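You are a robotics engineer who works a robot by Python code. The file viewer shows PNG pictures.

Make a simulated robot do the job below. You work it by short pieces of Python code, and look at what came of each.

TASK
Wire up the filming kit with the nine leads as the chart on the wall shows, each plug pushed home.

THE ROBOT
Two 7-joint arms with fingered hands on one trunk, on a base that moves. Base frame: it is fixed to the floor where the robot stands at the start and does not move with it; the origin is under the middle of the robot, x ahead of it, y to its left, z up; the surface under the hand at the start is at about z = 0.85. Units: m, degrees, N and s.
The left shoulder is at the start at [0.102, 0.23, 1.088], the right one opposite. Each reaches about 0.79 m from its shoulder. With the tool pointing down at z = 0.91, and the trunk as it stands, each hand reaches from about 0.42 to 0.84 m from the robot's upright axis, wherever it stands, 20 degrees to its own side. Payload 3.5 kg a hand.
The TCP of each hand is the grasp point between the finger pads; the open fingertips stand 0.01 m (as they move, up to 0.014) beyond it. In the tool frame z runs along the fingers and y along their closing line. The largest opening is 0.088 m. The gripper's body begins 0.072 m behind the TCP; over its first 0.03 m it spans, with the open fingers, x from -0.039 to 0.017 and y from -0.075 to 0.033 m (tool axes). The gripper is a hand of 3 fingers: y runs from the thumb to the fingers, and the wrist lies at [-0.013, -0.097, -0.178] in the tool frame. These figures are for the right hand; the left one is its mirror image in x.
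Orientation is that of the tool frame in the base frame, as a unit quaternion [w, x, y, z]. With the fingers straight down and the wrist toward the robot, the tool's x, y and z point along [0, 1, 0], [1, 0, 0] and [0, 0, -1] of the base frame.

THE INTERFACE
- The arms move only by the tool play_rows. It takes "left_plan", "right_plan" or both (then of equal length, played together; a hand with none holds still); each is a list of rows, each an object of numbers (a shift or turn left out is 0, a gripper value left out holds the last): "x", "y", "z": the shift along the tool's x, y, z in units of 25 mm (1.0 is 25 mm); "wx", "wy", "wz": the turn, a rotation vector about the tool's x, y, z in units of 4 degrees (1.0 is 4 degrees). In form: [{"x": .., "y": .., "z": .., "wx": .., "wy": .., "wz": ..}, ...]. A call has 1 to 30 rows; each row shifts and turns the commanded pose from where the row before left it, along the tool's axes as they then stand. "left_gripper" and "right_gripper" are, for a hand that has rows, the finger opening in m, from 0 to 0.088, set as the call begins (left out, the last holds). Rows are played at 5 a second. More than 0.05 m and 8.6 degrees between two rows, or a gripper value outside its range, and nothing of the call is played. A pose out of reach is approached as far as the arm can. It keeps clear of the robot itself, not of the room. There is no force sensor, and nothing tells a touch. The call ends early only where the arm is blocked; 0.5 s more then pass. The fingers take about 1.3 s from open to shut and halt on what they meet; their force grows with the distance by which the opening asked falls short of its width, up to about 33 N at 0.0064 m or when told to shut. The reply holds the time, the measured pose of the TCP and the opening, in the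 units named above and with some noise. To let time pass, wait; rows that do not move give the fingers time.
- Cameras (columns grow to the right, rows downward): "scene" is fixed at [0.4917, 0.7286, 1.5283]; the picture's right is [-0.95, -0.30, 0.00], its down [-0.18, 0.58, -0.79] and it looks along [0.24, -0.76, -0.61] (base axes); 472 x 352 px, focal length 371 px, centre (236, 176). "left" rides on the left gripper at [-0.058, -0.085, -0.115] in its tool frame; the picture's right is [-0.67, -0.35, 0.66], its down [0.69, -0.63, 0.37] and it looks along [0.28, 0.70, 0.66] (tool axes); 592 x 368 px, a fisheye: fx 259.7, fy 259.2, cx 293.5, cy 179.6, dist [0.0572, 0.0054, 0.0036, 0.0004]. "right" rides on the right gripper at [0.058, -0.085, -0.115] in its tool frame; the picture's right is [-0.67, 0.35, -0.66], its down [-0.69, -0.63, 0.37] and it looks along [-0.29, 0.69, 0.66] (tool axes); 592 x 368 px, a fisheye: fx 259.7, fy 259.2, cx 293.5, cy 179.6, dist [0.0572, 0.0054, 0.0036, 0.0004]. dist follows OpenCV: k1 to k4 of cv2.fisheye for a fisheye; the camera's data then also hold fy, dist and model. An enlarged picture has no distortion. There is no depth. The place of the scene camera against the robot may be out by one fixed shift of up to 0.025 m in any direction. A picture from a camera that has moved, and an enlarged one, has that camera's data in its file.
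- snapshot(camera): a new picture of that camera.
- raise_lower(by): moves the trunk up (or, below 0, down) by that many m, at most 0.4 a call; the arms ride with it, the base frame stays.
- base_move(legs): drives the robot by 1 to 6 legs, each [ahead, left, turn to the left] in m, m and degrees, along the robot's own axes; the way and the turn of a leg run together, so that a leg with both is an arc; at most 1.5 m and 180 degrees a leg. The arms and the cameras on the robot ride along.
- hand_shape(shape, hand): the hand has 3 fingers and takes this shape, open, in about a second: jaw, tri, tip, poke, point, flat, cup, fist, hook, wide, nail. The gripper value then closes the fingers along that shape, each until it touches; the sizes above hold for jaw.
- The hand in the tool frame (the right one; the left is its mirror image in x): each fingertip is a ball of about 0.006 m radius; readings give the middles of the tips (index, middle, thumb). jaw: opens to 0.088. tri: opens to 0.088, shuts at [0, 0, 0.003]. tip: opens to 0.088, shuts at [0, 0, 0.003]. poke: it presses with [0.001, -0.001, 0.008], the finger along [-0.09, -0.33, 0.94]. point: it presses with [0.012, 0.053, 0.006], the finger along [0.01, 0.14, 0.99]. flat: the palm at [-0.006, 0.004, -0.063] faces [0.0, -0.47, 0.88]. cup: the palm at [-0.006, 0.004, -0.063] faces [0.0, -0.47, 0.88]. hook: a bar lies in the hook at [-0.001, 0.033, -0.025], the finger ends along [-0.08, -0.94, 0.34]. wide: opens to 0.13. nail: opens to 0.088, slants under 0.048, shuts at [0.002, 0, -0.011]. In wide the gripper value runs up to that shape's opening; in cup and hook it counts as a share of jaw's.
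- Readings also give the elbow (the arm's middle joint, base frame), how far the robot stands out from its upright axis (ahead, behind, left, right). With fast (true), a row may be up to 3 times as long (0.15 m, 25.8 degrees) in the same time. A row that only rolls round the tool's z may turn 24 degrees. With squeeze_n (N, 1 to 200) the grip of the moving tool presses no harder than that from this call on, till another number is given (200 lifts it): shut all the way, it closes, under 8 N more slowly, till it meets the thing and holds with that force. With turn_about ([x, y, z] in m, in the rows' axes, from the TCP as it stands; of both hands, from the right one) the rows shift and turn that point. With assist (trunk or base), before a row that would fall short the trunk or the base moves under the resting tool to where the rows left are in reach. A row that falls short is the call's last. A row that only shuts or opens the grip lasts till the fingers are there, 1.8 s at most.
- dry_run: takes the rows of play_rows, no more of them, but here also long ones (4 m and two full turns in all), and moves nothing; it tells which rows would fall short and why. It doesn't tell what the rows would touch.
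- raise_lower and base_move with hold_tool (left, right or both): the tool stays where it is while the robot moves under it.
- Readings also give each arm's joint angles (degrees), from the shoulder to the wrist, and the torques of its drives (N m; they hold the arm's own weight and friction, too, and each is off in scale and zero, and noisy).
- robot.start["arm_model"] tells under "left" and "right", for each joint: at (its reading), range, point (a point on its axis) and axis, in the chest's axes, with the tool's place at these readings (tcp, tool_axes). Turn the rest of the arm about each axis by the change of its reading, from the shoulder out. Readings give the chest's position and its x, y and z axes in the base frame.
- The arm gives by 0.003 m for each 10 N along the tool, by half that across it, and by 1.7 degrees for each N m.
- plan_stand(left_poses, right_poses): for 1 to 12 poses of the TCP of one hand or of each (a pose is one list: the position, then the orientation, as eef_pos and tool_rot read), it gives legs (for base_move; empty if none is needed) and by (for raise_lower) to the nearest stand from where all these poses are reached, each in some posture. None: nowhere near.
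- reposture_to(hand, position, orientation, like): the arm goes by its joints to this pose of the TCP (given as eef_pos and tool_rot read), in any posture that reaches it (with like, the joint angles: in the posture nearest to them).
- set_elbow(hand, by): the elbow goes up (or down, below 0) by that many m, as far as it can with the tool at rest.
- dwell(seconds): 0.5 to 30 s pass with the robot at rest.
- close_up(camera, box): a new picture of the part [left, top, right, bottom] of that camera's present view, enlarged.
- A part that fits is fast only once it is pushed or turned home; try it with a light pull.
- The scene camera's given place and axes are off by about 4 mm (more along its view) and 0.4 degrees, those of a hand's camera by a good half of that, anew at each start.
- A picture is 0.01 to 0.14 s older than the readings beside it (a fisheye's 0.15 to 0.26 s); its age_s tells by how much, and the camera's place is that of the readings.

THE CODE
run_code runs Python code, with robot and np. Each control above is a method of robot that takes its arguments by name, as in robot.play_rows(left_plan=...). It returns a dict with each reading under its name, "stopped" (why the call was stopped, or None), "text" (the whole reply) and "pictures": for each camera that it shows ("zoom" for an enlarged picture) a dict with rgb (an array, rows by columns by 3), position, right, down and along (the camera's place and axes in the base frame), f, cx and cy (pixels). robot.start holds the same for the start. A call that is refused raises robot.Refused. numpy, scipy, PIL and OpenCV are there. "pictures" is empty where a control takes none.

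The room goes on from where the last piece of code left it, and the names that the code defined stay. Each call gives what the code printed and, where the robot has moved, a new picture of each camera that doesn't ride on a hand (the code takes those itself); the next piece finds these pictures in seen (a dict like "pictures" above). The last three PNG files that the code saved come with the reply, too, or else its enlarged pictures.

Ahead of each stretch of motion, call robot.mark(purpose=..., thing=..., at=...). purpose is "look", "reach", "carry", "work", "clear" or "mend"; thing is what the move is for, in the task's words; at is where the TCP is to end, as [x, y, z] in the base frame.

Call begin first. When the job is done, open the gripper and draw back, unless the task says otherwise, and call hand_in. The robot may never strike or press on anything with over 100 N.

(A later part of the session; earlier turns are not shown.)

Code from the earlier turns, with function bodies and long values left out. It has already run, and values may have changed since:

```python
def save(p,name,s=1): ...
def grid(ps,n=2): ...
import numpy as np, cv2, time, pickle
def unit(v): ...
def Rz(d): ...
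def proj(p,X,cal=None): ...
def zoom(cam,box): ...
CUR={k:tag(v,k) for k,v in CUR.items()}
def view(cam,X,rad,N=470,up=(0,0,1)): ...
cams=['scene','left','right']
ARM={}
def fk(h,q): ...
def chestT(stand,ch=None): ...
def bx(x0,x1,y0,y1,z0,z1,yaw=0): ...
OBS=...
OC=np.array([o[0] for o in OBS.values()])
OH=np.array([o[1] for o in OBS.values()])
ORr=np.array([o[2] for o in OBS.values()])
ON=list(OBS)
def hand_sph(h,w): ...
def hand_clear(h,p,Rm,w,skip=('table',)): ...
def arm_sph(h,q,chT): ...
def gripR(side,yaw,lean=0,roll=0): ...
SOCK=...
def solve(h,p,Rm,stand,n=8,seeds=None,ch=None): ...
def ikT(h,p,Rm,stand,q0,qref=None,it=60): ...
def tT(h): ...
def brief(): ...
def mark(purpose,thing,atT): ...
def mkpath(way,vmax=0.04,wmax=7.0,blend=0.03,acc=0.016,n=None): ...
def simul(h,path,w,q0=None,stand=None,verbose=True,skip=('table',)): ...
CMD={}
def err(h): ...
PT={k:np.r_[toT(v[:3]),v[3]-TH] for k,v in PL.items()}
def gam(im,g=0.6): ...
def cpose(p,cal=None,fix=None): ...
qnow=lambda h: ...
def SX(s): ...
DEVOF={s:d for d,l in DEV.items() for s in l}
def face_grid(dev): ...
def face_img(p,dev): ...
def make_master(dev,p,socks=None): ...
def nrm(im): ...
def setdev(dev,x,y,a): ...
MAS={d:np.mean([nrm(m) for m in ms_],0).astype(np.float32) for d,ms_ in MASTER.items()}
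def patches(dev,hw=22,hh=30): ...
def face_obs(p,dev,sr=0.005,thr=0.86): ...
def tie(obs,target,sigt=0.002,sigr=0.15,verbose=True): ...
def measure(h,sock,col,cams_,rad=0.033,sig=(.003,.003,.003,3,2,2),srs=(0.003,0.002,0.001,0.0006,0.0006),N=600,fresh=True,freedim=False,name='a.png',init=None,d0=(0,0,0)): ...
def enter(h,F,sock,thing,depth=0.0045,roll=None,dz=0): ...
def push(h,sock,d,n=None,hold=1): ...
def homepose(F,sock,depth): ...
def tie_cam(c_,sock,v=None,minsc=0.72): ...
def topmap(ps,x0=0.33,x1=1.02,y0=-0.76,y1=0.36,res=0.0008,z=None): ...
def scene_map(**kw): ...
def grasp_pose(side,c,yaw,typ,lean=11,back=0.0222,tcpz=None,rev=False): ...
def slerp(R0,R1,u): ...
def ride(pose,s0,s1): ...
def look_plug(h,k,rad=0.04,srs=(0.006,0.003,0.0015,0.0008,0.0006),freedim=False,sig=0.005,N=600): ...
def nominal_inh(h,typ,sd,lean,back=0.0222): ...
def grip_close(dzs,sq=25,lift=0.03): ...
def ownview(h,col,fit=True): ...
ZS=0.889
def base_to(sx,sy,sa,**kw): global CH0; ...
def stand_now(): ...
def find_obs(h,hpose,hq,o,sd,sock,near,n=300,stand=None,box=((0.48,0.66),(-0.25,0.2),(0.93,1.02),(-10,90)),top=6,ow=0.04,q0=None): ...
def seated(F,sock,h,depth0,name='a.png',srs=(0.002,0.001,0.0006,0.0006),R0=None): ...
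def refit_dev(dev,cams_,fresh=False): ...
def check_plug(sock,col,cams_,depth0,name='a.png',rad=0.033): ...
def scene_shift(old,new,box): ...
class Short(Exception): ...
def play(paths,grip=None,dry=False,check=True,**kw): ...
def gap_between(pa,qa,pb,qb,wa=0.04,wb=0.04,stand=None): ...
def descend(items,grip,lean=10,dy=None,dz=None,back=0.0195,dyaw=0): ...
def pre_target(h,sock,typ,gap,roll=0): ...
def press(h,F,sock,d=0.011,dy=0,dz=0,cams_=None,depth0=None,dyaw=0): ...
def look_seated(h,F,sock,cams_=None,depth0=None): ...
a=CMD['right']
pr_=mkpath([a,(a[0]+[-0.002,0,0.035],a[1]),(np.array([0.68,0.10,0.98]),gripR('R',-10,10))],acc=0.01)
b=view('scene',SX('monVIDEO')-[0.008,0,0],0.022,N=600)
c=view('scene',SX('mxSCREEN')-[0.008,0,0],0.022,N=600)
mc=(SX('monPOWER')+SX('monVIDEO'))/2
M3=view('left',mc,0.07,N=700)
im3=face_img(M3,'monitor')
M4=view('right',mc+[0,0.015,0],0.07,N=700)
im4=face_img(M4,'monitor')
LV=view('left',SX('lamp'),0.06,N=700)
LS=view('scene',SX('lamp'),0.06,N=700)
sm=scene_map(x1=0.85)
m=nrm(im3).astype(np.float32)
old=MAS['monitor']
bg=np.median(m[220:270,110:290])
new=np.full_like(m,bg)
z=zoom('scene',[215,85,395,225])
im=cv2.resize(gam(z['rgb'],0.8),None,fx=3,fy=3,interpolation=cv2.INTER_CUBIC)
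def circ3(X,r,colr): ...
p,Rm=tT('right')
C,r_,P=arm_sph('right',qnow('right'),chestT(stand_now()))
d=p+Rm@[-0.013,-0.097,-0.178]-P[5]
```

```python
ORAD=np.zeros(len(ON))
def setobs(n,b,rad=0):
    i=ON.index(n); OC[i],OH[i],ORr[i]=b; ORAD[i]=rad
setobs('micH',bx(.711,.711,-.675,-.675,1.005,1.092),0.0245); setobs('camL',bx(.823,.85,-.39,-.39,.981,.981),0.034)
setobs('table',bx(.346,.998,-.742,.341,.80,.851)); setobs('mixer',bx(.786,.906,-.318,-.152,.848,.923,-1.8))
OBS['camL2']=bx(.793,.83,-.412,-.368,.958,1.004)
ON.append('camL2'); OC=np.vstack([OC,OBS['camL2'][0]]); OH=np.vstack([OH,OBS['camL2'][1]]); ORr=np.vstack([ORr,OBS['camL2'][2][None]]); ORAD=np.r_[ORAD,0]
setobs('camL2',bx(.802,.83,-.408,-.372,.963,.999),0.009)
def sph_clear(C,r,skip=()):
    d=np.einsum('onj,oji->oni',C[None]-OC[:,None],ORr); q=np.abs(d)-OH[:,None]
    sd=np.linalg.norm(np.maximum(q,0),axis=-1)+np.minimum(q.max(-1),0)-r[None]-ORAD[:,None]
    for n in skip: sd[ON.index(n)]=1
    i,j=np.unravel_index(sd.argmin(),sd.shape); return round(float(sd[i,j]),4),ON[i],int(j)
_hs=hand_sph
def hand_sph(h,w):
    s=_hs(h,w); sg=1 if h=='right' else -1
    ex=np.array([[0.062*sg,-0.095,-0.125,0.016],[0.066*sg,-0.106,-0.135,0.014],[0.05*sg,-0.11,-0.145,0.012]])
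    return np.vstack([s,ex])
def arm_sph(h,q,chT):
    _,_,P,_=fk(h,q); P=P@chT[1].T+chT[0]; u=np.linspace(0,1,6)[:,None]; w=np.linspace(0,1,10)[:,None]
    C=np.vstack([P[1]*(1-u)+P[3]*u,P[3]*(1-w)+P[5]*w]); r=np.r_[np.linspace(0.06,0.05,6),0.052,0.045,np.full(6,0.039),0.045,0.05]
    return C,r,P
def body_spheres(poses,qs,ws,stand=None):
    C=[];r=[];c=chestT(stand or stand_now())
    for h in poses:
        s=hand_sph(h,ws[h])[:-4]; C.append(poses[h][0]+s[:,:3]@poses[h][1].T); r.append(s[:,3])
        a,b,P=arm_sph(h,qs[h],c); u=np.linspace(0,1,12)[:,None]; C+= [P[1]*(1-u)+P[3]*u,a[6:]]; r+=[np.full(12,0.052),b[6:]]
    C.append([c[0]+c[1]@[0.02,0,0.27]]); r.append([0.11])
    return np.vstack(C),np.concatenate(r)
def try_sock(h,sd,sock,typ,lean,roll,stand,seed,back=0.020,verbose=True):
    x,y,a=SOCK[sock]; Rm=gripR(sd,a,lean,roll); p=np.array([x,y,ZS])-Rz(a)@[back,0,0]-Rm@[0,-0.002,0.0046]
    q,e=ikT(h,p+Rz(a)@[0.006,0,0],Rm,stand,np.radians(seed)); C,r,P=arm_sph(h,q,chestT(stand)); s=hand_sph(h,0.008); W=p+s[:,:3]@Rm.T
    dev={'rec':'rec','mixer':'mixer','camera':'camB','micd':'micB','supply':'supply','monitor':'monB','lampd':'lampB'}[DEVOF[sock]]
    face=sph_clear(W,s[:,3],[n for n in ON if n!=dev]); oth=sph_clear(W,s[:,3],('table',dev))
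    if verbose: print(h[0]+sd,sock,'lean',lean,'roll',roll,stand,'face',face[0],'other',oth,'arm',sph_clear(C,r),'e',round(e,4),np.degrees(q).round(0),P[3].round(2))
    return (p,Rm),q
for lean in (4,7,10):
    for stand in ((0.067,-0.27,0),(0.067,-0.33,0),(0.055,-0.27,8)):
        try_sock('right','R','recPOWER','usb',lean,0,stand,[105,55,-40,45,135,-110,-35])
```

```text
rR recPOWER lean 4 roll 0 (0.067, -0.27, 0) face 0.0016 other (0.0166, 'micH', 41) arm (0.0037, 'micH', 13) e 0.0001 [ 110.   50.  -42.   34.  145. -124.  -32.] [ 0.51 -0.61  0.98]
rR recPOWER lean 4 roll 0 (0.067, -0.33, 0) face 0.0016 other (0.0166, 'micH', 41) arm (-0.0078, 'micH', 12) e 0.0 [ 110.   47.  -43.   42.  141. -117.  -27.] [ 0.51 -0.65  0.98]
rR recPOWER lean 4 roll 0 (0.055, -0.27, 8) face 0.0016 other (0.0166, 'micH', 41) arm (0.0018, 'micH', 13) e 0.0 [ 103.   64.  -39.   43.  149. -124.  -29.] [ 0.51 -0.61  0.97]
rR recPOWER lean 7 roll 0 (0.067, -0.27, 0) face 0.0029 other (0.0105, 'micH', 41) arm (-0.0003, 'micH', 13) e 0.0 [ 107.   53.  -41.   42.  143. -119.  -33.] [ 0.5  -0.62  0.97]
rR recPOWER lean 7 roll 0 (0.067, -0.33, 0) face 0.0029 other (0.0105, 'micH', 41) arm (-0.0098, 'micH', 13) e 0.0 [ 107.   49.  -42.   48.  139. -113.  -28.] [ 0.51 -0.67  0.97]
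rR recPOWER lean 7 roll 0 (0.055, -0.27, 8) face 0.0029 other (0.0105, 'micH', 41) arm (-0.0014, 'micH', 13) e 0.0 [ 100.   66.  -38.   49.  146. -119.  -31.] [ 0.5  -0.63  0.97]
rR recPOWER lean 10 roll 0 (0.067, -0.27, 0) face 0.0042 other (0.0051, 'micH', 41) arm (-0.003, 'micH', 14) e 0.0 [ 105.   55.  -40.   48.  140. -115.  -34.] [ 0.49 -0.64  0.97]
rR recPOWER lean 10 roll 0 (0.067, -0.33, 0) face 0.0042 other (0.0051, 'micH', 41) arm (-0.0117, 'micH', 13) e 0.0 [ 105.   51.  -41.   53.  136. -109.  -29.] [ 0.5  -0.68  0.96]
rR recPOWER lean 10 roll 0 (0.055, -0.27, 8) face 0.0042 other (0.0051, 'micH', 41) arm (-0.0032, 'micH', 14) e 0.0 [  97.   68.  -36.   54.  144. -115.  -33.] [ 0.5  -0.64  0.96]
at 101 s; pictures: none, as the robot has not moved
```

```python
def family(h,p,Rm,stand,n=40,minc=0.005,dz=0.03):
    o=solve(h,p,Rm,stand,n=n); o=[x for x in o if x[1][0]>minc]; c=chestT(stand)
    def sw(x):
        _,_,P=arm_sph(h,x[0],c); a=unit(P[5]-P[1]); e=P[3]-P[1]; e=e-a*(e@a); up=unit(np.array([0,0,1])-a*a[2]); out=np.cross(a,up)*(1 if h=='right' else -1); return np.degrees(np.arctan2(e@out,-e@up))
    for sg in (-1,1):
        oo=sorted([(sw(x),x) for x in o if np.sign(x[0][5])==sg],key=lambda t:t[0]); last=-999
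        for a,x in oo:
            if a-last>18: print('   swivel %4d'%a,np.degrees(x[0]).round(0),'elbow',x[2].round(2),'margin',x[3].min().round(0),x[1][:2]); last=a
for stand in ((0.067,-0.26,0),(0.055,-0.22,10)):
    pose,_=try_sock('right','R','recPOWER','usb',6,0,stand,[105,55,-40,45,135,-110,-35]); family('right',pose[0]+[0.005,0,0],pose[1],stand,n=150)
```

```text
rR recPOWER lean 6 roll 0 (0.067, -0.26, 0) face 0.0025 other (0.0124, 'micH', 41) arm (0.0028, 'micH', 13) e 0.0001 [ 108.   53.  -41.   38.  144. -122.  -33.] [ 0.5  -0.61  0.98]
   swivel -139 [ 139.   30.  147.   39.  -64. -119.  -75.] elbow [ 0.51 -0.5   1.07] margin 0.0 (0.0148, 'micH')
   swivel -107 [ 132.   23.  118.   39.  -22. -138.  -63.] elbow [ 0.52 -0.48  1.04] margin 26.0 (0.0157, 'micH')
   swivel  -84 [ 125.   20.   96.   39.   14. -154.  -46.] elbow [ 0.52 -0.48  1.01] margin 10.0 (0.0157, 'micH')
   swivel   -3 [ 105.   34.   21.   39.  113. -163.   -9.] elbow [ 0.52 -0.55  0.94] margin 1.0 (0.0107, 'micH')
   swivel   18 [ 103.   40.    1.   38.  121. -147.  -18.] elbow [ 0.52 -0.57  0.95] margin 17.0 (0.0079, 'micH')
   swivel   37 [ 104.   46.  -18.   38.  131. -134.  -25.] elbow [ 0.51 -0.59  0.96] margin 30.0 (0.0056, 'micH')
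   swivel  143 [ 137.   53. -139.   39. -149.  -98.  -66.] elbow [ 0.49 -0.59  1.07] margin 8.0 (0.0053, 'micH')
   swivel -139 [139.  30. 147.  39.  35. 119.  25.] elbow [ 0.51 -0.5   1.07] margin 0.0 (0.0148, 'micH')
   swivel  -96 [128.  21. 107.  39.  59. 145.   9.] elbow [ 0.52 -0.48  1.02] margin 19.0 (0.0157, 'micH')
   swivel  -75 [122.  20.  88.  39.  67. 161.   0.] elbow [ 0.53 -0.48  1.  ] margin 3.0 (0.0157, 'micH')
   swivel    5 [104.  36.  13.  38. 162. 156.  34.] elbow [ 0.52 -0.56  0.94] margin 2.0 (0.0096, 'micH')
   swivel   33 [ 104.   45.  -13.   38. -155.  137.   53.] elbow [ 0.51 -0.59  0.95] margin 9.0 (0.0062, 'micH')
   swivel  151 [ 139.   51. -147.   39.  -21.   98.   52.] elbow [ 0.49 -0.58  1.08] margin 0.0 (0.0062, 'micH')
rR recPOWER lean 6 roll 0 (0.055, -0.22, 10) face 0.0025 other (0.0124, 'micH', 41) arm (0.0071, 'micH', 14) e 0.0 [ 100.   70.  -38.   40.  151. -128.  -34.] [ 0.5  -0.58  0.98]
   swivel -148 [ 140.   47.  147.   41.  -73. -121.  -80.] elbow [ 0.52 -0.47  1.08] margin 0.0 (0.0157, 'micH')
   swivel  -94 [ 124.   37.  102.   42.    7. -160.  -50.] elbow [ 0.54 -0.44  1.02] margin 4.0 (0.0157, 'micH')
   swivel   15 [  95.   56.   10.   41.  136. -164.   -7.] elbow [ 0.53 -0.54  0.94] margin 0.0 (0.0119, 'micH')
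   swivel   40 [  95.   64.  -14.   41.  141. -141.  -23.] elbow [ 0.51 -0.57  0.95] margin 23.0 (0.0087, 'micH')
   swivel   58 [  98.   70.  -34.   41.  150. -129.  -32.] elbow [ 0.5  -0.58  0.97] margin 14.0 (0.0069, 'micH')
   swivel   82 [ 108.   75.  -64.   42.  164. -117.  -43.] elbow [ 0.49 -0.59  1.  ] margin 0.0 (0.0056, 'micH')
   swivel  124 [ 133.   74. -125.   41. -164. -104.  -63.] elbow [ 0.49 -0.57  1.06] margin 0.0 (0.0071, 'micH')
   swivel -134 [137.  43. 135.  41.  32. 129.  11.] elbow [ 0.53 -0.46  1.07] margin 12.0 (0.0157, 'micH')
   swivel -103 [127.  38. 110.  42.  45. 151.  -5.] elbow [ 0.54 -0.44  1.03] margin 13.0 (0.0157, 'micH')
   swivel   33 [  94.   62.   -7.   41. -159.  146.   42.] elbow [ 0.52 -0.56  0.95] margin 5.0 (0.0095, 'micH')
   swivel   52 [  97.   68.  -27.   41. -131.  133.   53.] elbow [ 0.51 -0.58  0.96] margin 31.0 (0.0074, 'micH')
   swivel   74 [ 104.   74.  -53.   41. -104.  121.   58.] elbow [ 0.5  -0.59  0.99] margin 39.0 (0.0059, 'micH')
   swivel  101 [120.  77. -93.  42. -73. 109.  58.] elbow [ 0.49 -0.58  1.03] margin 40.0 (0.0057, 'micH')
   swivel  138 [ 139.   71. -143.   41.  -35.  102.   48.] elbow [ 0.49 -0.56  1.07] margin 4.0 (0.0085, 'micH')
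at 101 s; pictures: none, as the robot has not moved
```

```python
import inspect, time
np.set_printoptions(precision=4,suppress=True,linewidth=160)
for k in ['DIM','PIN','COL','STYPE','RING','SOCK','DEV','DEVOF','TYPE','PT','BASEFIX','LASTFIX']:
    print(k,globals()[k])
print([ (n) for n in OBS] if not isinstance(OBS,dict) else {k:v for k,v in OBS.items()})
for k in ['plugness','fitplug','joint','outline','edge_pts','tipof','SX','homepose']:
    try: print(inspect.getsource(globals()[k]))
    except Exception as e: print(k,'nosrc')
```

```text
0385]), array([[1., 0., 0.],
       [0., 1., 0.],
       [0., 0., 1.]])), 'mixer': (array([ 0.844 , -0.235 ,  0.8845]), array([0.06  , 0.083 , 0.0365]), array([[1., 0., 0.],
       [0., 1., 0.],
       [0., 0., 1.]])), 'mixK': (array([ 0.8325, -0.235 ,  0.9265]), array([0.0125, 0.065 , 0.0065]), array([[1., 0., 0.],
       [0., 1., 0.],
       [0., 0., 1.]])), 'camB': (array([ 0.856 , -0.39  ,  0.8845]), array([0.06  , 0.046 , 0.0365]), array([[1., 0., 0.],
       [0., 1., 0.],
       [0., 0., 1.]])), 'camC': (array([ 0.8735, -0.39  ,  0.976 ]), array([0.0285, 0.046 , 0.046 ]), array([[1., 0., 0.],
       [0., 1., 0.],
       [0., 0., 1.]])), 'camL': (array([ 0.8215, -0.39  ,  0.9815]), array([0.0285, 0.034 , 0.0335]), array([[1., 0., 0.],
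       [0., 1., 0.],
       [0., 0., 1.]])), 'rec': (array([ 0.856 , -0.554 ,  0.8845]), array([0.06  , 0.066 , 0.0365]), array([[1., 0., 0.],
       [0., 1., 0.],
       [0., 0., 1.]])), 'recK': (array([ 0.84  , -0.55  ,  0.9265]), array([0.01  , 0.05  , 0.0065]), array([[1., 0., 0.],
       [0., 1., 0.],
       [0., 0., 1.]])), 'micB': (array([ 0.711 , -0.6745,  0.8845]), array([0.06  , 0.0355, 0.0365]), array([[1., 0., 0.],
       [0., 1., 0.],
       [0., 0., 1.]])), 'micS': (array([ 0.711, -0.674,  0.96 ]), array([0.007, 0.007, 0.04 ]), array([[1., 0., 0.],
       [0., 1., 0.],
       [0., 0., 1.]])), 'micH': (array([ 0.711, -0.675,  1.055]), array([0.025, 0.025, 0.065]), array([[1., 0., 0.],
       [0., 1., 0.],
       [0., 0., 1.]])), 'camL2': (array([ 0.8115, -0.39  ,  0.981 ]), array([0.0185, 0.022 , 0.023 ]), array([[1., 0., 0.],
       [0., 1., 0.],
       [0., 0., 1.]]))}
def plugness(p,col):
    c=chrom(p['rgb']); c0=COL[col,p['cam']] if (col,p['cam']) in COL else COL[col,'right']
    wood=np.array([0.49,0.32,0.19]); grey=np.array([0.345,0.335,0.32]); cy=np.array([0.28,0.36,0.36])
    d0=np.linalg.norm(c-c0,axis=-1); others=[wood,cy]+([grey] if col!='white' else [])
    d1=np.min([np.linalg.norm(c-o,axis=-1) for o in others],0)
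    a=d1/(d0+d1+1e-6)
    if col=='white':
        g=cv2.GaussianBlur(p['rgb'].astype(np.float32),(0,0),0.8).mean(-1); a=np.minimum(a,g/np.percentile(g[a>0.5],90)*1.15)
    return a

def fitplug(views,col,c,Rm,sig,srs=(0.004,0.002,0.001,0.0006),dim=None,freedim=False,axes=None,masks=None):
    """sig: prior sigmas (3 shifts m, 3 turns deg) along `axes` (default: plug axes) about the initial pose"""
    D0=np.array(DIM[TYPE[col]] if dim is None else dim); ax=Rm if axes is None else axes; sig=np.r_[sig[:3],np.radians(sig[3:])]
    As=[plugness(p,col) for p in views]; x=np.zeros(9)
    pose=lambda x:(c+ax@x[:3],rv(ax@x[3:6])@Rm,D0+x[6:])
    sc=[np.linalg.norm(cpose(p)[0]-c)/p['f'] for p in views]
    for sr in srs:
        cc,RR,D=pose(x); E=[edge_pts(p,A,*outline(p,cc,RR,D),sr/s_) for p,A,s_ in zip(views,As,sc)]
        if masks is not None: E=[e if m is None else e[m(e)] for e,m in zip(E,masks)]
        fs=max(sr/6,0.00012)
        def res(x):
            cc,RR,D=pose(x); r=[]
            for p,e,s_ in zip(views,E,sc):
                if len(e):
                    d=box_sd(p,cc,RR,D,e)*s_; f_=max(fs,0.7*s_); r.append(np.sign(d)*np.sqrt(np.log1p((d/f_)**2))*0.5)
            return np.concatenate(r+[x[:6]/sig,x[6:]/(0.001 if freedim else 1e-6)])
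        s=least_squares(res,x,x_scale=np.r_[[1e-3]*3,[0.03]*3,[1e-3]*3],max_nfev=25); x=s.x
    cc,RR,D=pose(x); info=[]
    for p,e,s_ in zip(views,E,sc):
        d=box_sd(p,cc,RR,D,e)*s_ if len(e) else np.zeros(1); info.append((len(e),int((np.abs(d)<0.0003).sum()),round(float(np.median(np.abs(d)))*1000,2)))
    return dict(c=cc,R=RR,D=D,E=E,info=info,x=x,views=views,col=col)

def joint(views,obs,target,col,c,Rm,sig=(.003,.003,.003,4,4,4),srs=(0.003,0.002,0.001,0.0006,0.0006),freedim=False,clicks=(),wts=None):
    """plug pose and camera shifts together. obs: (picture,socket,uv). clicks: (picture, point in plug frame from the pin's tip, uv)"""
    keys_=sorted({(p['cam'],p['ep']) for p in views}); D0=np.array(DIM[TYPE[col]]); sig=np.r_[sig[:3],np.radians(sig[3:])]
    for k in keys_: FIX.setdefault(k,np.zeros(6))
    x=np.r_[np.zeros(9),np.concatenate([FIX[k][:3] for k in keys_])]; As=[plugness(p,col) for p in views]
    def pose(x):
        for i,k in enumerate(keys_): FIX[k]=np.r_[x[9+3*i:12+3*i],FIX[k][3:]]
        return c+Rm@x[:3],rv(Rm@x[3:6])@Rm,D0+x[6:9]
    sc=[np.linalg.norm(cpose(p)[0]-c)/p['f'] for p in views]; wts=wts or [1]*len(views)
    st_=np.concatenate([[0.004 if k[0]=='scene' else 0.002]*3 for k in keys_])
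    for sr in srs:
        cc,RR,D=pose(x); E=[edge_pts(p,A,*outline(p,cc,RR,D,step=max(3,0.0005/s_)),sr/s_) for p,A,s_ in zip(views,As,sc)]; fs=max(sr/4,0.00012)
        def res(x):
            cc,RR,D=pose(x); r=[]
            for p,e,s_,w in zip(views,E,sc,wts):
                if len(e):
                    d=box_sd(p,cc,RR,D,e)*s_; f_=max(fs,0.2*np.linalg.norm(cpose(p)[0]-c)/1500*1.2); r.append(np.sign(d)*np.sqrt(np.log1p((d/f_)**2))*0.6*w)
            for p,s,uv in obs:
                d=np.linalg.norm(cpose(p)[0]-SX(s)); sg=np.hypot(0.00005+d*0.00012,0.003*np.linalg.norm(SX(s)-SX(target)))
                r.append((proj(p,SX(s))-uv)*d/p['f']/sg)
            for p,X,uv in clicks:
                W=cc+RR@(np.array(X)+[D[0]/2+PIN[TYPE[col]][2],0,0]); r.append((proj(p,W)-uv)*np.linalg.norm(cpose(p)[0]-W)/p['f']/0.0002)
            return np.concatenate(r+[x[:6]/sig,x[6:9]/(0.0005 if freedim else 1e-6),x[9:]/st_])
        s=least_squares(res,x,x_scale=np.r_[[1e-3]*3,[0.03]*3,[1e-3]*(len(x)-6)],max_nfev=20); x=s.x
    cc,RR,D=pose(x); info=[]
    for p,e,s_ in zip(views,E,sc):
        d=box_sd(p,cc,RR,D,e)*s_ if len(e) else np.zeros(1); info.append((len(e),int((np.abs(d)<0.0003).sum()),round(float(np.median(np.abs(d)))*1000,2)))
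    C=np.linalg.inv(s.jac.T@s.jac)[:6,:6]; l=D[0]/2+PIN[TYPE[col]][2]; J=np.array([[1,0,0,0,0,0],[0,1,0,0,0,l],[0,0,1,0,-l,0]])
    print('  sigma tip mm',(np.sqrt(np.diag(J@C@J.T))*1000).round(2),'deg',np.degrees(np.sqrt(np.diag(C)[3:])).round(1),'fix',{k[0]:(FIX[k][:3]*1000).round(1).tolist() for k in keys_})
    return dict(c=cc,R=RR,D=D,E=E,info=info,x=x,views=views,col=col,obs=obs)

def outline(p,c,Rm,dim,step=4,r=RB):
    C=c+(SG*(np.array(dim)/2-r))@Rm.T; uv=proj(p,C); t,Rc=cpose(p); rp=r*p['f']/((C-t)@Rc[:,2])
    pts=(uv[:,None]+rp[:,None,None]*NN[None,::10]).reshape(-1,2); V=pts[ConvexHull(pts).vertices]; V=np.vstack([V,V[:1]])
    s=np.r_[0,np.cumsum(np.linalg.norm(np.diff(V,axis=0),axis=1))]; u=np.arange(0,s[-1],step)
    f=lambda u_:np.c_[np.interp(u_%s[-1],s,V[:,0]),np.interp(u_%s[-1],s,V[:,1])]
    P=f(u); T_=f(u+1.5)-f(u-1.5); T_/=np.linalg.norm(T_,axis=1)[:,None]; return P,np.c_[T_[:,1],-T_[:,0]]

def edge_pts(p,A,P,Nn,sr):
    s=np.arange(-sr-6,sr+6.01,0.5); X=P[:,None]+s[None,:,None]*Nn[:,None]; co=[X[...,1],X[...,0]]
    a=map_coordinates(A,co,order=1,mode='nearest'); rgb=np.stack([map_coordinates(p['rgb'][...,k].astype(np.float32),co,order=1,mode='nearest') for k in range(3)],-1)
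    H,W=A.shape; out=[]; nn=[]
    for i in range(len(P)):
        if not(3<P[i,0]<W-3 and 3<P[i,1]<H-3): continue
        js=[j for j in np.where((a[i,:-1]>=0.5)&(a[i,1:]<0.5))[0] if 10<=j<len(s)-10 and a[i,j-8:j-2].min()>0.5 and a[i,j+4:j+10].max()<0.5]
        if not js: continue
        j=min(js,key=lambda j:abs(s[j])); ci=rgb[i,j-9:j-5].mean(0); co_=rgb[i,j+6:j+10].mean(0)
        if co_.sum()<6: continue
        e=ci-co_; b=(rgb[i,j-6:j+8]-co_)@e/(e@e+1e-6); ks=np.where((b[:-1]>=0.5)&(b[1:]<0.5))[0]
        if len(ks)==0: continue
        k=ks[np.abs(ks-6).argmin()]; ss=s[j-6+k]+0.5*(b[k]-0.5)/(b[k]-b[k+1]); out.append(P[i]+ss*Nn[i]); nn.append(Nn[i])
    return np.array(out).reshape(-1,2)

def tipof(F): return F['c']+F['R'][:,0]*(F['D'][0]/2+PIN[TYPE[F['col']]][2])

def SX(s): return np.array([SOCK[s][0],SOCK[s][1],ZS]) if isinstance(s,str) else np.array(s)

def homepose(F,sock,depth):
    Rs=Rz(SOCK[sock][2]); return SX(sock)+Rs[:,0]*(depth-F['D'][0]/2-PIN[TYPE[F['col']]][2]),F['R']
at 101 s; pictures: none, as the robot has not moved
```

```python
for k in ['DIM','PIN','COL','STYPE','RING','SOCK','DEV','TYPE','PT','BASEFIX','LASTFIX']:
    print(k,globals()[k])
for k,v in OBS.items(): print(k,(v[0]-v[1]).round(3),(v[0]+v[1]).round(3))
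```

```text
DIM {'dc': array([0.0299, 0.0127, 0.0122]), 'usb': array([0.0328, 0.0167, 0.0115]), 'hd': array([0.0298, 0.0205, 0.0117]), 'j3': array([0.0296, 0.0122, 0.0124]), 'j6': array([0.03  , 0.0144, 0.0145])}
PIN {'dc': (0.0055, 0.0055, 0.0091), 'j3': (0.0035, 0.0035, 0.014), 'j6': (0.00635, 0.00635, 0.028), 'usb': (0.012, 0.0045, 0.011), 'hd': (0.0139, 0.0045, 0.009)}
COL {('red', 'left'): array([0.6676, 0.1812, 0.1519], dtype=float32), ('white', 'left'): array([0.3534, 0.3346, 0.3118], dtype=float32), ('blue', 'left'): array([0.1737, 0.2826, 0.5435], dtype=float32), ('purple', 'left'): array([0.3362, 0.2094, 0.4546], dtype=float32), ('green', 'left'): array([0.2524, 0.5034, 0.2441], dtype=float32), ('yellow', 'left'): array([0.511, 0.397, 0.092], dtype=float32), ('red', 'right'): array([0.6606, 0.1845, 0.1552], dtype=float32), ('white', 'right'): array([0.3596, 0.3328, 0.3075], dtype=float32), ('blue', 'right'): array([0.1865, 0.2874, 0.5261], dtype=float32), ('purple', 'right'): array([0.3434, 0.2127, 0.4441], dtype=float32), ('green', 'right'): array([0.2619, 0.5002, 0.2388], dtype=float32), ('yellow', 'right'): array([0.5186, 0.393 , 0.0881], dtype=float32), ('teal', 'right'): array([0.16  , 0.4223, 0.4176], dtype=float32), ('orange', 'right'): array([0.6163, 0.2828, 0.101 ], dtype=float32), ('red', 'scene'): array([0.6503, 0.1894, 0.1606], dtype=float32), ('white', 'scene'): array([0.3551, 0.3335, 0.3114], dtype=float32), ('blue', 'scene'): array([0.1883, 0.2896, 0.5222], dtype=float32), ('purple', 'scene'): array([0.3367, 0.2159, 0.4473], dtype=float32), ('green', 'scene'): array([0.2533, 0.4865, 0.2601], dtype=float32), ('yellow', 'scene'): array([0.4964, 0.3859, 0.1176], dtype=float32), ('teal', 'scene'): array([0.2084, 0.3971, 0.3946], dtype=float32), ('orange',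 'scene'): array([0.5366, 0.2813, 0.1819], dtype=float32)}
STYPE {'24V': 'dc', '19V': 'dc', '12V': 'dc', '9V': 'dc', 'USB': 'usb', 'mxSCREEN': 'hd', 'mxPOWER': 'dc', 'mxSOUND': 'j3', 'mxCAMERA': 'hd', 'camVIDEO': 'hd', 'camPOWER': 'dc', 'recPOWER': 'usb', 'recOUT': 'j3', 'recMIC': 'j6', 'monPOWER': 'dc', 'monVIDEO': 'hd', 'lamp': 'dc', 'mic': 'j6'}
RING {'dc': (0.0076, 0.0076), 'j3': (0.0058, 0.0058), 'j6': (0.0087, 0.0087), 'usb': (0.0143, 0.0069), 'hd': (0.0165, 0.007)}
SOCK {'24V': (0.7219, 0.0472, 0), '19V': (0.7219, 0.009, 0), '12V': (0.7219, -0.0292, 0), '9V': (0.7219, -0.0674, 0), 'USB': (0.7219, -0.1056, 0), 'mxSCREEN': (np.float64(0.7880354769193999), np.float64(-0.1770990863156806), np.float64(-1.8187884589469787)), 'mxPOWER': (np.float64(0.7868230656065012), np.float64(-0.21527984139999443), np.float64(-1.8187884589469787)), 'mxSOUND': (np.float64(0.7856106542936024), np.float64(-0.25346059648430824), np.float64(-1.8187884589469787)), 'mxCAMERA': (np.float64(0.7843982429807037), np.float64(-0.29164135156862203), np.float64(-1.8187884589469787)), 'camVIDEO': (0.7963, -0.3703, 0), 'camPOWER': (0.7963, -0.4085, 0), 'recPOWER': (np.float64(0.7962), np.float64(-0.5146), -1.6), 'recOUT': (np.float64(0.7951333934007597), np.float64(-0.5527851063945415), -1.6), 'recMIC': (np.float64(0.7940667868015193), np.float64(-0.590970212789083), -1.6), 'monPOWER': (np.float64(0.7967662535781892), np.float64(0.17780909726349717), np.float64(0.30878992316158727)), 'monVIDEO': (np.float64(0.7969721276942665), np.float64(0.13960965203390868), np.float64(0.30878992316158727)), 'lamp': (0.626, 0.26, -11), 'mic': (0.651, -0.674, 0)}
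DEV {'supply': ['24V', '19V', '12V', '9V', 'USB'], 'mixer': ['mxSCREEN', 'mxPOWER', 'mxSOUND', 'mxCAMERA'], 'camera': ['camVIDEO', 'camPOWER'], 'rec': ['recPOWER', 'recOUT', 'recMIC'], 'monitor': ['monPOWER', 'monVIDEO'], 'lampd': ['lamp'], 'micd': ['mic']}
TYPE {'red': 'dc', 'yellow': 'dc', 'orange': 'dc', 'pink': 'dc', 'white': 'usb', 'blue': 'hd', 'teal': 'hd', 'green': 'j3', 'purple': 'j6'}
PT {'blueL': array([ 0.6275,  0.1708,  0.8554, 54.6   ]), 'blueR': array([  0.5393,  -0.535 ,   0.8553, -90.82  ]), 'greenL': array([ 0.5005,  0.1667,  0.8543, 90.343 ]), 'greenR': array([  0.4979,  -0.374 ,   0.8543, -74.6211]), 'orangeL': array([ 0.3895,  0.1816,  0.8542, 88.99  ]), 'orangeR': array([  0.3771,  -0.4898,   0.8542, -91.133 ]), 'purpleL': array([ 0.4789, -0.0593,  0.8554, 84.8239]), 'purpleR': array([  0.4836,  -0.5043,   0.8554, -90.8446]), 'redL': array([ 0.7019,  0.1499,  0.8542, 86.0977]), 'redR': array([  0.6532,  -0.5198,   0.8542, -93.5169]), 'tealL': array([ 0.4278,  0.2117,  0.8539, 89.8639]), 'tealR': array([  0.4352,  -0.4602,   0.8539, -92.3349]), 'whiteL': array([ 0.6079,  0.0146,  0.8539, 79.4108]), 'whiteR': array([  0.4941,  -0.6494,   0.8539, -99.1741]), 'yellowL': array([ 0.4686,  0.0713,  0.8542, 85.1046]), 'yellowR': array([  0.4059,  -0.5952,   0.8542, -95.587 ])}
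BASEFIX {'scene': array([-0.0003, -0.0012,  0.0009,  0.    ,  0.    ,  0.    ]), 'left': array([ 0.0014,  0.0012, -0.0012,  0.    ,  0.    ,  0.    ]), 'right': array([ 0.0004,  0.003 , -0.0015,  0.    ,  0.    ,  0.    ])}
LASTFIX {'scene': array([-0.0002, -0.0006,  0.0024, -0.0001, -0.0007, -0.0009]), 'left': array([-0.0005,  0.0026, -0.0005,  0.0023,  0.0003,  0.0014]), 'right': array([-0.0028,  0.0043,  0.    ,  0.0007,  0.0005,  0.0007])}
table [ 0.346 -0.742  0.8  ] [0.998 0.341 0.848]
wallB [ 1.003 -2.     0.   ] [1.2 2.  2.5]
wallR [-2. -1.  0.] [ 1.2   -0.742  2.5  ]
rail [ 0.92  -0.73   0.848] [0.937 0.326 0.908]
lampB [0.626 0.212 0.848] [0.746 0.286 0.921]
lampP [0.674 0.208 1.04 ] [0.696 0.29  1.14 ]
lampS [0.679 0.242 0.92 ] [0.693 0.256 1.04 ]
monB [0.797 0.105 0.848] [0.917 0.214 0.921]
monS [0.848 0.085 0.94 ] [0.866 0.231 1.041]
supply [ 0.722 -0.132  0.848] [0.842 0.075 0.925]
mixer [ 0.784 -0.318  0.848] [ 0.904 -0.152  0.921]
mixK [ 0.82 -0.3   0.92] [ 0.845 -0.17   0.933]
camB [ 0.796 -0.436  0.848] [ 0.916 -0.344  0.921]
camC [ 0.845 -0.436  0.93 ] [ 0.902 -0.344  1.022]
camL [ 0.793 -0.424  0.948] [ 0.85  -0.356  1.015]
rec [ 0.796 -0.62   0.848] [ 0.916 -0.488  0.921]
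recK [ 0.83 -0.6   0.92] [ 0.85  -0.5    0.933]
micB [ 0.651 -0.71   0.848] [ 0.771 -0.639  0.921]
micS [ 0.704 -0.681  0.92 ] [ 0.718 -0.667  1.   ]
micH [ 0.686 -0.7    0.99 ] [ 0.736 -0.65   1.12 ]
camL2 [ 0.793 -0.412  0.958] [ 0.83  -0.368  1.004]
at 101 s; pictures: none, as the robot has not moved
```

```python
m=scene_map(); save(m,'a.png',1); save(CUR['scene']['rgb'],'b.png',2); brief()
```

```text
t 101.2 stand [0.064 0.11  1.93 ] chest [0.1498, 0.1345, 0.9478]
  left [0.5296 0.2405 0.9806] w 0.0392 q [144.2, 77.1, -73.8, 128.4, 126.6, -98.3, 84.0] elbow [0.38  0.548 1.116]
  right [0.68   0.1013 0.9807] w 0.0307 q [118.5, 51.9, -51.4, 83.8, 129.5, -95.2, 10.1] elbow [ 0.504 -0.207  1.025]
at 101 s; pictures: a.png, b.png
```

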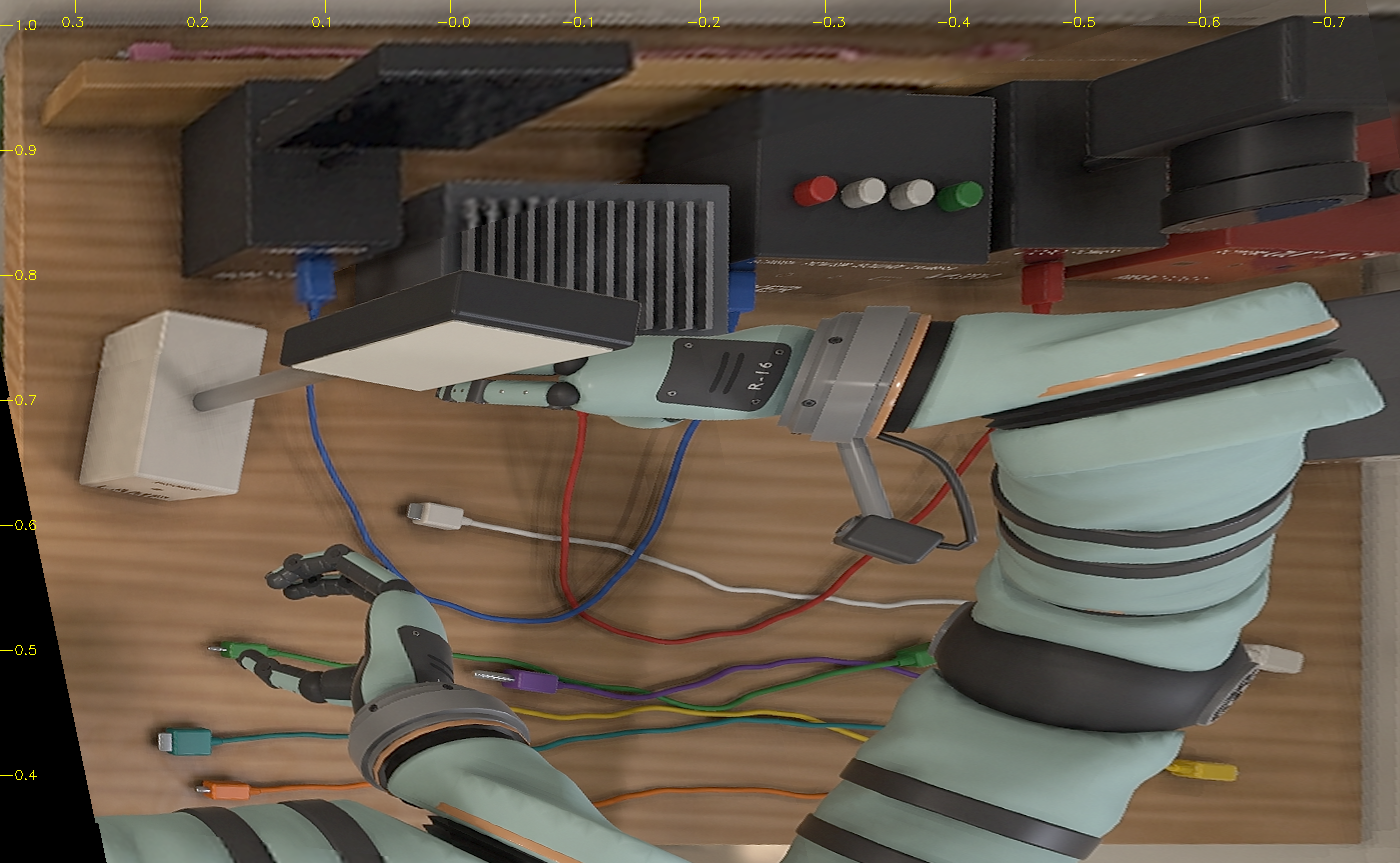

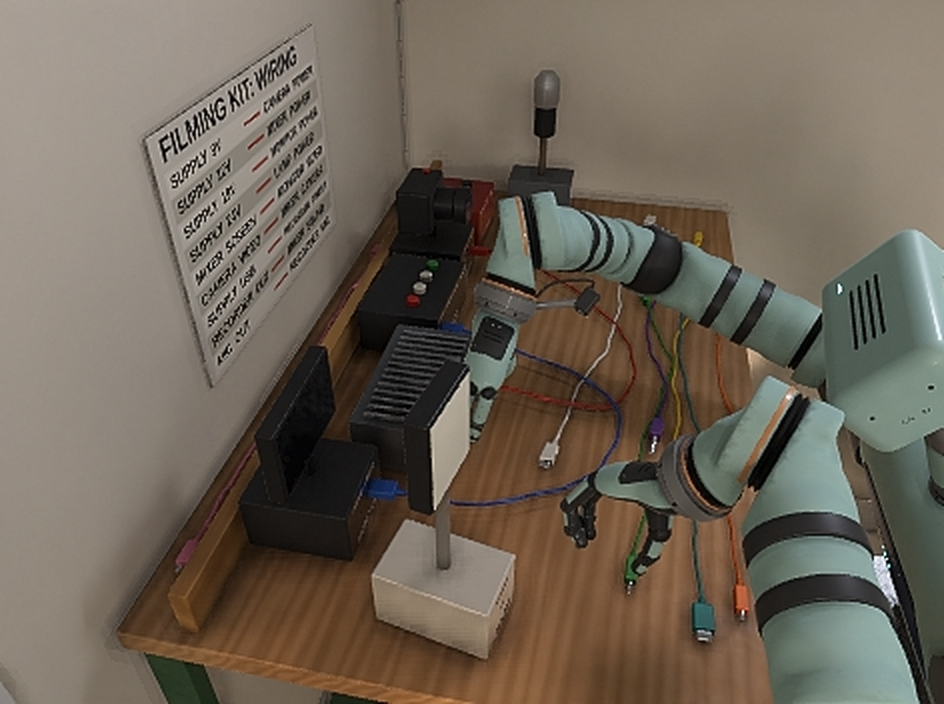

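```python
print(ARM['right']['rng']*180/np.pi)
def chain(h,way,stand,q0,w=0.03,verbose=True):
    return simul(h,mkpath(way),w,q0,stand,verbose)
for st in [(-0.02,-0.15,0),(-0.02,-0.2,10),(0.02,-0.2,10),(0.055,-0.22,10),(0.03,-0.12,0),(0.0,-0.1,-10),(0.05,-0.15,5)]:
    print('==',st)
    s0=stand_now()
    a=ride(tT('right'),s0,st); g=grasp_pose('R',PT['whiteR'],PT['whiteR'][3],'usb',6,0.021); hv=(g[0]+[0,0,0.06],g[1])
    q=chain('right',[a,hv,g],st,qnow('right'))
    a=ride(tT('left'),s0,st); g=grasp_pose('L',PT['whiteL'],PT['whiteL'][3],'usb',10,0.021); hv=(g[0]+[0,0,0.06],g[1])
    q=chain('left',[a,hv,g],st,qnow('left'))
```

```text
[[ -66.  170.]
 [ -23.  147.]
 [-147.  147.]
 [   2.  144.]
 [-164.  164.]
 [-164.  164.]
 [-172.  172.]]
== (-0.02, -0.15, 0)
right 17 rows; hand (0.0685, 'wallR', 41, 15) arm (0.0288, 'wallR', 6, 10) ikerr 0.0001 margin (22, 2, 14) q [ 91. 125. -68. 113. 107. -62.  44.] elbow [ 0.115 -0.657  1.056]
left 8 rows; hand (0.071, 'supply', 15, 6) arm (0.1151, 'table', 3, 7) ikerr 0.0002 margin (17, 4, 0) q [124.  69. -83. 109.  97. -90.  85.] elbow [0.37  0.261 1.042]
== (-0.02, -0.2, 10)
right 18 rows; hand (0.0685, 'wallR', 41, 16) arm (0.0134, 'wallR', 6, 10) ikerr 0.0001 margin (6, 2, 15) q [ 98. 141. -77. 123. 106. -61.  47.] elbow [ 0.117 -0.668  1.063]
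left 9 rows; hand (0.071, 'supply', 15, 7) arm (0.1236, 'table', 4, 8) ikerr 0.0001 margin (17, 4, 0) q [123.  59. -80.  99.  96. -85.  74.] elbow [0.331 0.235 1.031]
== (0.02, -0.2, 10)
right 18 rows; hand (0.0685, 'wallR', 41, 16) arm (0.0086, 'wallR', 6, 16) ikerr 0.0047 margin (0, 2, 14) q [122. 147. -90. 128. 106. -79.  50.] elbow [ 0.127 -0.679  0.999]
left 8 rows; hand (0.071, 'supply', 15, 6) arm (0.1187, 'table', 3, 7) ikerr 0.0001 margin (17, 4, 0) q [124.  63. -81. 110.  97. -87.  81.] elbow [0.354 0.252 1.04 ]
== (0.055, -0.22, 10)
right 18 rows; hand (0.0654, 'supply', 12, 0) arm (-0.0195, 'wallR', 6, 15) ikerr 0.0346 margin (0, 2, 13) q [134. 147. -93. 135. 108. -93.  59.] elbow [ 0.172 -0.705  0.967]
left 7 rows; hand (0.071, 'supply', 15, 5) arm (0.1128, 'table', 2, 6) ikerr 0.0002 margin (17, 4, 0) q [124.  70. -81. 119.  98. -88.  83.] elbow [0.363 0.257 1.044]
== (0.03, -0.12, 0)
right 17 rows; hand (0.0685, 'wallR', 41, 15) arm (0.0593, 'wallR', 6, 9) ikerr 0.0001 margin (11, 2, 14) q [ 93. 136. -74. 116. 112. -56.  33.] elbow [ 0.114 -0.613  1.067]
left 7 rows; hand (0.071, 'supply', 15, 5) arm (0.1019, 'table', 2, 6) ikerr 0.0002 margin (17, 4, 0) q [129.  68. -86. 119. 100. -95.  98.] elbow [0.42  0.282 1.059]
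== (0.0, -0.1, -10)
right 15 rows; hand (0.0685, 'wallR', 41, 13) arm (0.0491, 'wallR', 6, 14) ikerr 0.0002 margin (35, 5, 0) q [ 90. 111. -61. 105. 107. -67.  40.] elbow [ 0.114 -0.641  1.031]
left 8 rows; hand (0.071, 'supply', 15, 6) arm (0.0972, 'table', 2, 7) ikerr 0.0002 margin (16, 4, 0) q [127.  80. -87. 122. 100. -96.  98.] elbow [0.422 0.283 1.054]
== (0.05, -0.15, 5)
right 18 rows; hand (0.0647, 'supply', 12, 0) arm (0.0457, 'wallR', 6, 9) ikerr 0.0001 margin (0, 2, 15) q [109. 147. -85. 124. 109. -65.  36.] elbow [ 0.113 -0.627  1.035]
left 7 rows; hand (0.071, 'supply', 15, 5) arm (0.1036, 'table', 2, 6) ikerr 0.0002 margin (17, 4, 0) q [128.  66. -84. 120.  99. -93.  95.] elbow [0.409 0.278 1.058]
at 101 s; pictures: none, as the robot has not moved
```

```python
for st in [(0.055,-0.22,10),(0.06,-0.15,0),(0.06,-0.1,-5),(0.05,-0.15,-10)]:
    for lean in (4,6,10):
        try_sock('right','R','recPOWER','usb',lean,0,st,[95,64,-14,41,141,-141,-23],back=0.022)
print()
for st in [(0.06,-0.3,-10),(0.06,-0.38,0)]:
    for lean in (6,10,14):
        try_sock('left','L','recPOWER','usb',lean,0,st,[118,52,-51,84,129,-96,10],back=0.022)
print()
for h,st in [('left',(0.0,-0.3,-20)),('left',(0.05,-0.38,0)),('right',(0.0,-0.1,-10)),('right',(0.05,-0.2,0))]:
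    print(h,st); g=grasp_pose('L',PT['whiteR'],PT['whiteR'][3],'usb',10,0.021); print(hand_clear(h,*g,0.03)); family(h,*g,st,n=30)
print(robot.start['text'][-1500:])
```

```text
rR recPOWER lean 4 roll 0 (0.055, -0.22, 10) face 0.0036 other (0.0153, 'micH', 41) arm (0.0114, 'micH', 14) e 0.0 [  97.   63.  -16.   37.  143. -144.  -22.] [ 0.52 -0.56  0.96]
rR recPOWER lean 6 roll 0 (0.055, -0.22, 10) face 0.0045 other (0.0112, 'micH', 41) arm (0.0081, 'micH', 14) e 0.0 [  95.   64.  -14.   41.  141. -141.  -23.] [ 0.51 -0.57  0.95]
rR recPOWER lean 10 roll 0 (0.055, -0.22, 10) face 0.0062 other (0.004, 'micH', 41) arm (0.0029, 'micH', 14) e 0.0 [  89.   66.  -10.   49.  139. -136.  -25.] [ 0.51 -0.58  0.94]
rR recPOWER lean 4 roll 0 (0.06, -0.15, 0) face 0.0036 other (0.0153, 'micH', 41) arm (-0.0052, 'micH', 15) e 0.039 [ 115.   48.   35.    7.   67. -137.  -50.] [ 0.49 -0.5   1.01]
rR recPOWER lean 6 roll 0 (0.06, -0.15, 0) face 0.0045 other (0.0112, 'micH', 41) arm (-0.0039, 'micH', 15) e 0.0312 [ 115.   48.   35.    7.   67. -137.  -51.] [ 0.49 -0.5   1.02]
rR recPOWER lean 10 roll 0 (0.06, -0.15, 0) face 0.0062 other (0.004, 'micH', 41) arm (0.0007, 'micH', 15) e 0.0118 [ 117.   49.   29.    5.   72. -134.  -55.] [ 0.49 -0.5   1.02]
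rR recPOWER lean 4 roll 0 (0.06, -0.1, -5) face 0.0036 other (0.0153, 'micH', 41) arm (-0.0204, 'micH', 15) e 0.0843 [ 116.   49.   28.    2.   64. -129.  -61.] [ 0.45 -0.49  1.02]
rR recPOWER lean 6 roll 0 (0.06, -0.1, -5) face 0.0045 other (0.0112, 'micH', 41) arm (-0.008, 'micH', 15) e 0.0615 [ 114.   46.   36.    9.   64. -134.  -56.] [ 0.46 -0.48  1.  ]
rR recPOWER lean 10 roll 0 (0.06, -0.1, -5) face 0.0062 other (0.004, 'micH', 41) arm (-0.0152, 'micH', 15) e 0.0578 [ 115.   48.   32.    7.   65. -130.  -62.] [ 0.46 -0.48  1.01]
rR recPOWER lean 4 roll 0 (0.05, -0.15, -10) face 0.0036 other (0.0153, 'micH', 41) arm (-0.0224, 'micH', 15) e 0.0813 [ 117.   37.   28.    7.   65. -127.  -55.] [ 0.44 -0.52  1.01]
rR recPOWER lean 6 roll 0 (0.05, -0.15, -10) face 0.0045 other (0.0112, 'micH', 41) arm (-0.0191, 'micH', 15) e 0.0714 [ 117.   37.   29.    8.   65. -126.  -56.] [ 0.44 -0.51  1.01]
rR recPOWER lean 10 roll 0 (0.05, -0.15, -10) face 0.0062 other (0.004, 'micH', 41) arm (-0.0156, 'micH', 15) e 0.059 [ 111.   34.   28.   22.   76. -136.  -49.] [ 0.45 -0.51  0.98]

lL recPOWER lean 6 roll 0 (0.06, -0.3, -10) face 0.0059 other (0.0164, 'camL2', 40) arm (0.0207, 'camL2', 15) e 0.0353 [123.  13. -47.  19. 117. -91. -25.] [ 0.52 -0.24  1.  ]
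lL recPOWER lean 10 roll 0 (0.06, -0.3, -10) face 0.007 other (0.0216, 'camL2', 40) arm (0.0254, 'camL2', 15) e 0.0242 [124.  12. -46.  19. 113. -88. -27.] [ 0.52 -0.24  1.  ]
lL recPOWER lean 14 roll 0 (0.06, -0.3, -10) face 0.0073 other (0.0258, 'camL2', 37) arm (0.0299, 'camL2', 15) e 0.013 [124.  12. -45.  19. 109. -85. -30.] [ 0.52 -0.24  1.  ]
lL recPOWER lean 6 roll 0 (0.06, -0.38, 0) face 0.0059 other (0.0164, 'camL2', 40) arm (0.0249, 'camL2', 15) e 0.0452 [124.   8. -47.  19. 120. -93. -29.] [ 0.5  -0.26  0.99]
lL recPOWER lean 10 roll 0 (0.06, -0.38, 0) face 0.007 other (0.0216, 'camL2', 40) arm (0.0289, 'camL2', 15) e 0.0336 [125.   8. -45.  19. 116. -90. -32.] [ 0.49 -0.26  1.  ]
lL recPOWER lean 14 roll 0 (0.06, -0.38, 0) face 0.0073 other (0.0258, 'camL2', 37) arm (0.0327, 'camL2', 15) e 0.0219 [125.   8. -44.  19. 113. -87. -35.] [ 0.49 -0.27  1.  ]

left (0.0, -0.3, -20)
(0.0475, 'micH', 41)
left (0.05, -0.38, 0)
(0.0475, 'micH', 41)
right (0.0, -0.1, -10)
(0.0257, 'wallR', 44)
   swivel -142 [ 140.   33.  147.   50. -123. -130. -166.] elbow [ 0.38 -0.43  1.07] margin 0.0 (0.0531, 'micH')
   swivel  -83 [ 120.   20.   96.   51.  -54. -160. -164.] elbow [ 0.41 -0.4   0.98] margin 4.0 (0.0531, 'micH')
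   swivel  131 [ 134.   65. -129.   50. -164. -164. -105.] elbow [ 0.32 -0.55  1.06] margin 0.0 (0.053, 'micH')
   swivel  -87 [ 122.   21.  100.   51.  -14.  155. -120.] elbow [ 0.41 -0.4   0.99] margin 9.0 (0.0531, 'micH')
   swivel  138 [ 137.   63. -137.   50. -119.  155.  -67.] elbow [ 0.32 -0.54  1.07] margin 9.0 (0.053, 'micH')
right (0.05, -0.2, 0)
(0.0257, 'wallR', 44)
   swivel  -98 [ 132.    9.  107.   94. -100. -121.  157.] elbow [ 0.49 -0.35  1.03] margin 15.0 (0.0531, 'micH')
   swivel  -77 [ 118.    6.   89.   95.  -76. -140.  158.] elbow [ 0.5  -0.36  0.95] margin 14.0 (0.0452, 'table')
   swivel  118 [ -26.  128.   44.   85. -162. -161.  -80.] elbow [ 0.32 -0.67  1.07] margin 2.0 (0.0247, 'wallR')
   swivel -149 [160.  30. 143.  93. -26. 100. -60.] elbow [ 0.43 -0.42  1.16] margin 4.0 (0.053, 'micH')
   swivel  -99 [ 133.    9.  107.   94.   -3.  120. -105.] elbow [ 0.49 -0.35  1.03] margin 32.0 (0.053, 'micH')
   swivel  -76 [ 117.    6.   88.   95.   -5.  142. -132.] elbow [ 0.5  -0.36  0.95] margin 22.0 (0.0437, 'table')
   swivel  111 [ 149.   95. -128.   94. -133.  164.  -41.] elbow [ 0.32 -0.68  1.07] margin 0.0 (0.0078, 'wallR')
   swivel  135 [-10. 138.  17.  86. -97. 139. -33.] elbow [ 0.32 -0.63  1.11] margin 9.0 (0.053, 'micH')
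clock: 0.0
left_eef_pos: [0.5017, -0.0081, 1.2086]
left_tool_rot: [-0.001, 0.707, 0.708, 0.001]
left_width: 0.0877
left_shape: jaw
left_fingertips: [[-0.0049, 0.0488, 0.002], [0.009, 0.049, 0.0028], [-0.0002, -0.0497, 0.0009]]
left_joint angles: [140.2, 42.7, -71.4, 82.8, 133.6, -121.8, 113.2]
left_joint torques: [8.48, 3.95, 4.19, -3.41, -0.59, 0.05, -0.02]
left_elbow: [0.3336, 0.2642, 1.2828]
right_eef_pos: [0.355, -0.3338, 1.1935]
right_tool_rot: [-0.001, 0.708, 0.707, 0.0]
right_width: 0.0876
right_shape: jaw
right_fingertips: [[0.0046, 0.0491, 0.0024], [-0.0084, 0.0499, 0.0034], [-0.0005, -0.0503, 0.0006]]
right_joint angles: [61.4, 146.7, -14.1, 115.4, 160.8, -83.9, 45.8]
right_joint torques: [1.01, 4.15, 2.92, -4.06, -0.05, 0.27, 0.02]
right_elbow: [-0.0006, -0.4307, 1.2722]
trunk travel left (down, up): [-0.15, 0.305]
robot x, y, heading: [-0.0004, -0.0045, 0.0]
stands out: [0.565, 0.234, 0.327, 0.506]
chest position: [0.0454, -0.0014, 1.0673]
chest axes: [[0.9696, 0.0003, -0.2446], [0.0, 1.0, 0.0011], [0.2446, -0.0011, 0.9696]]
at 101 s; pictures: none, as the robot has not moved
```

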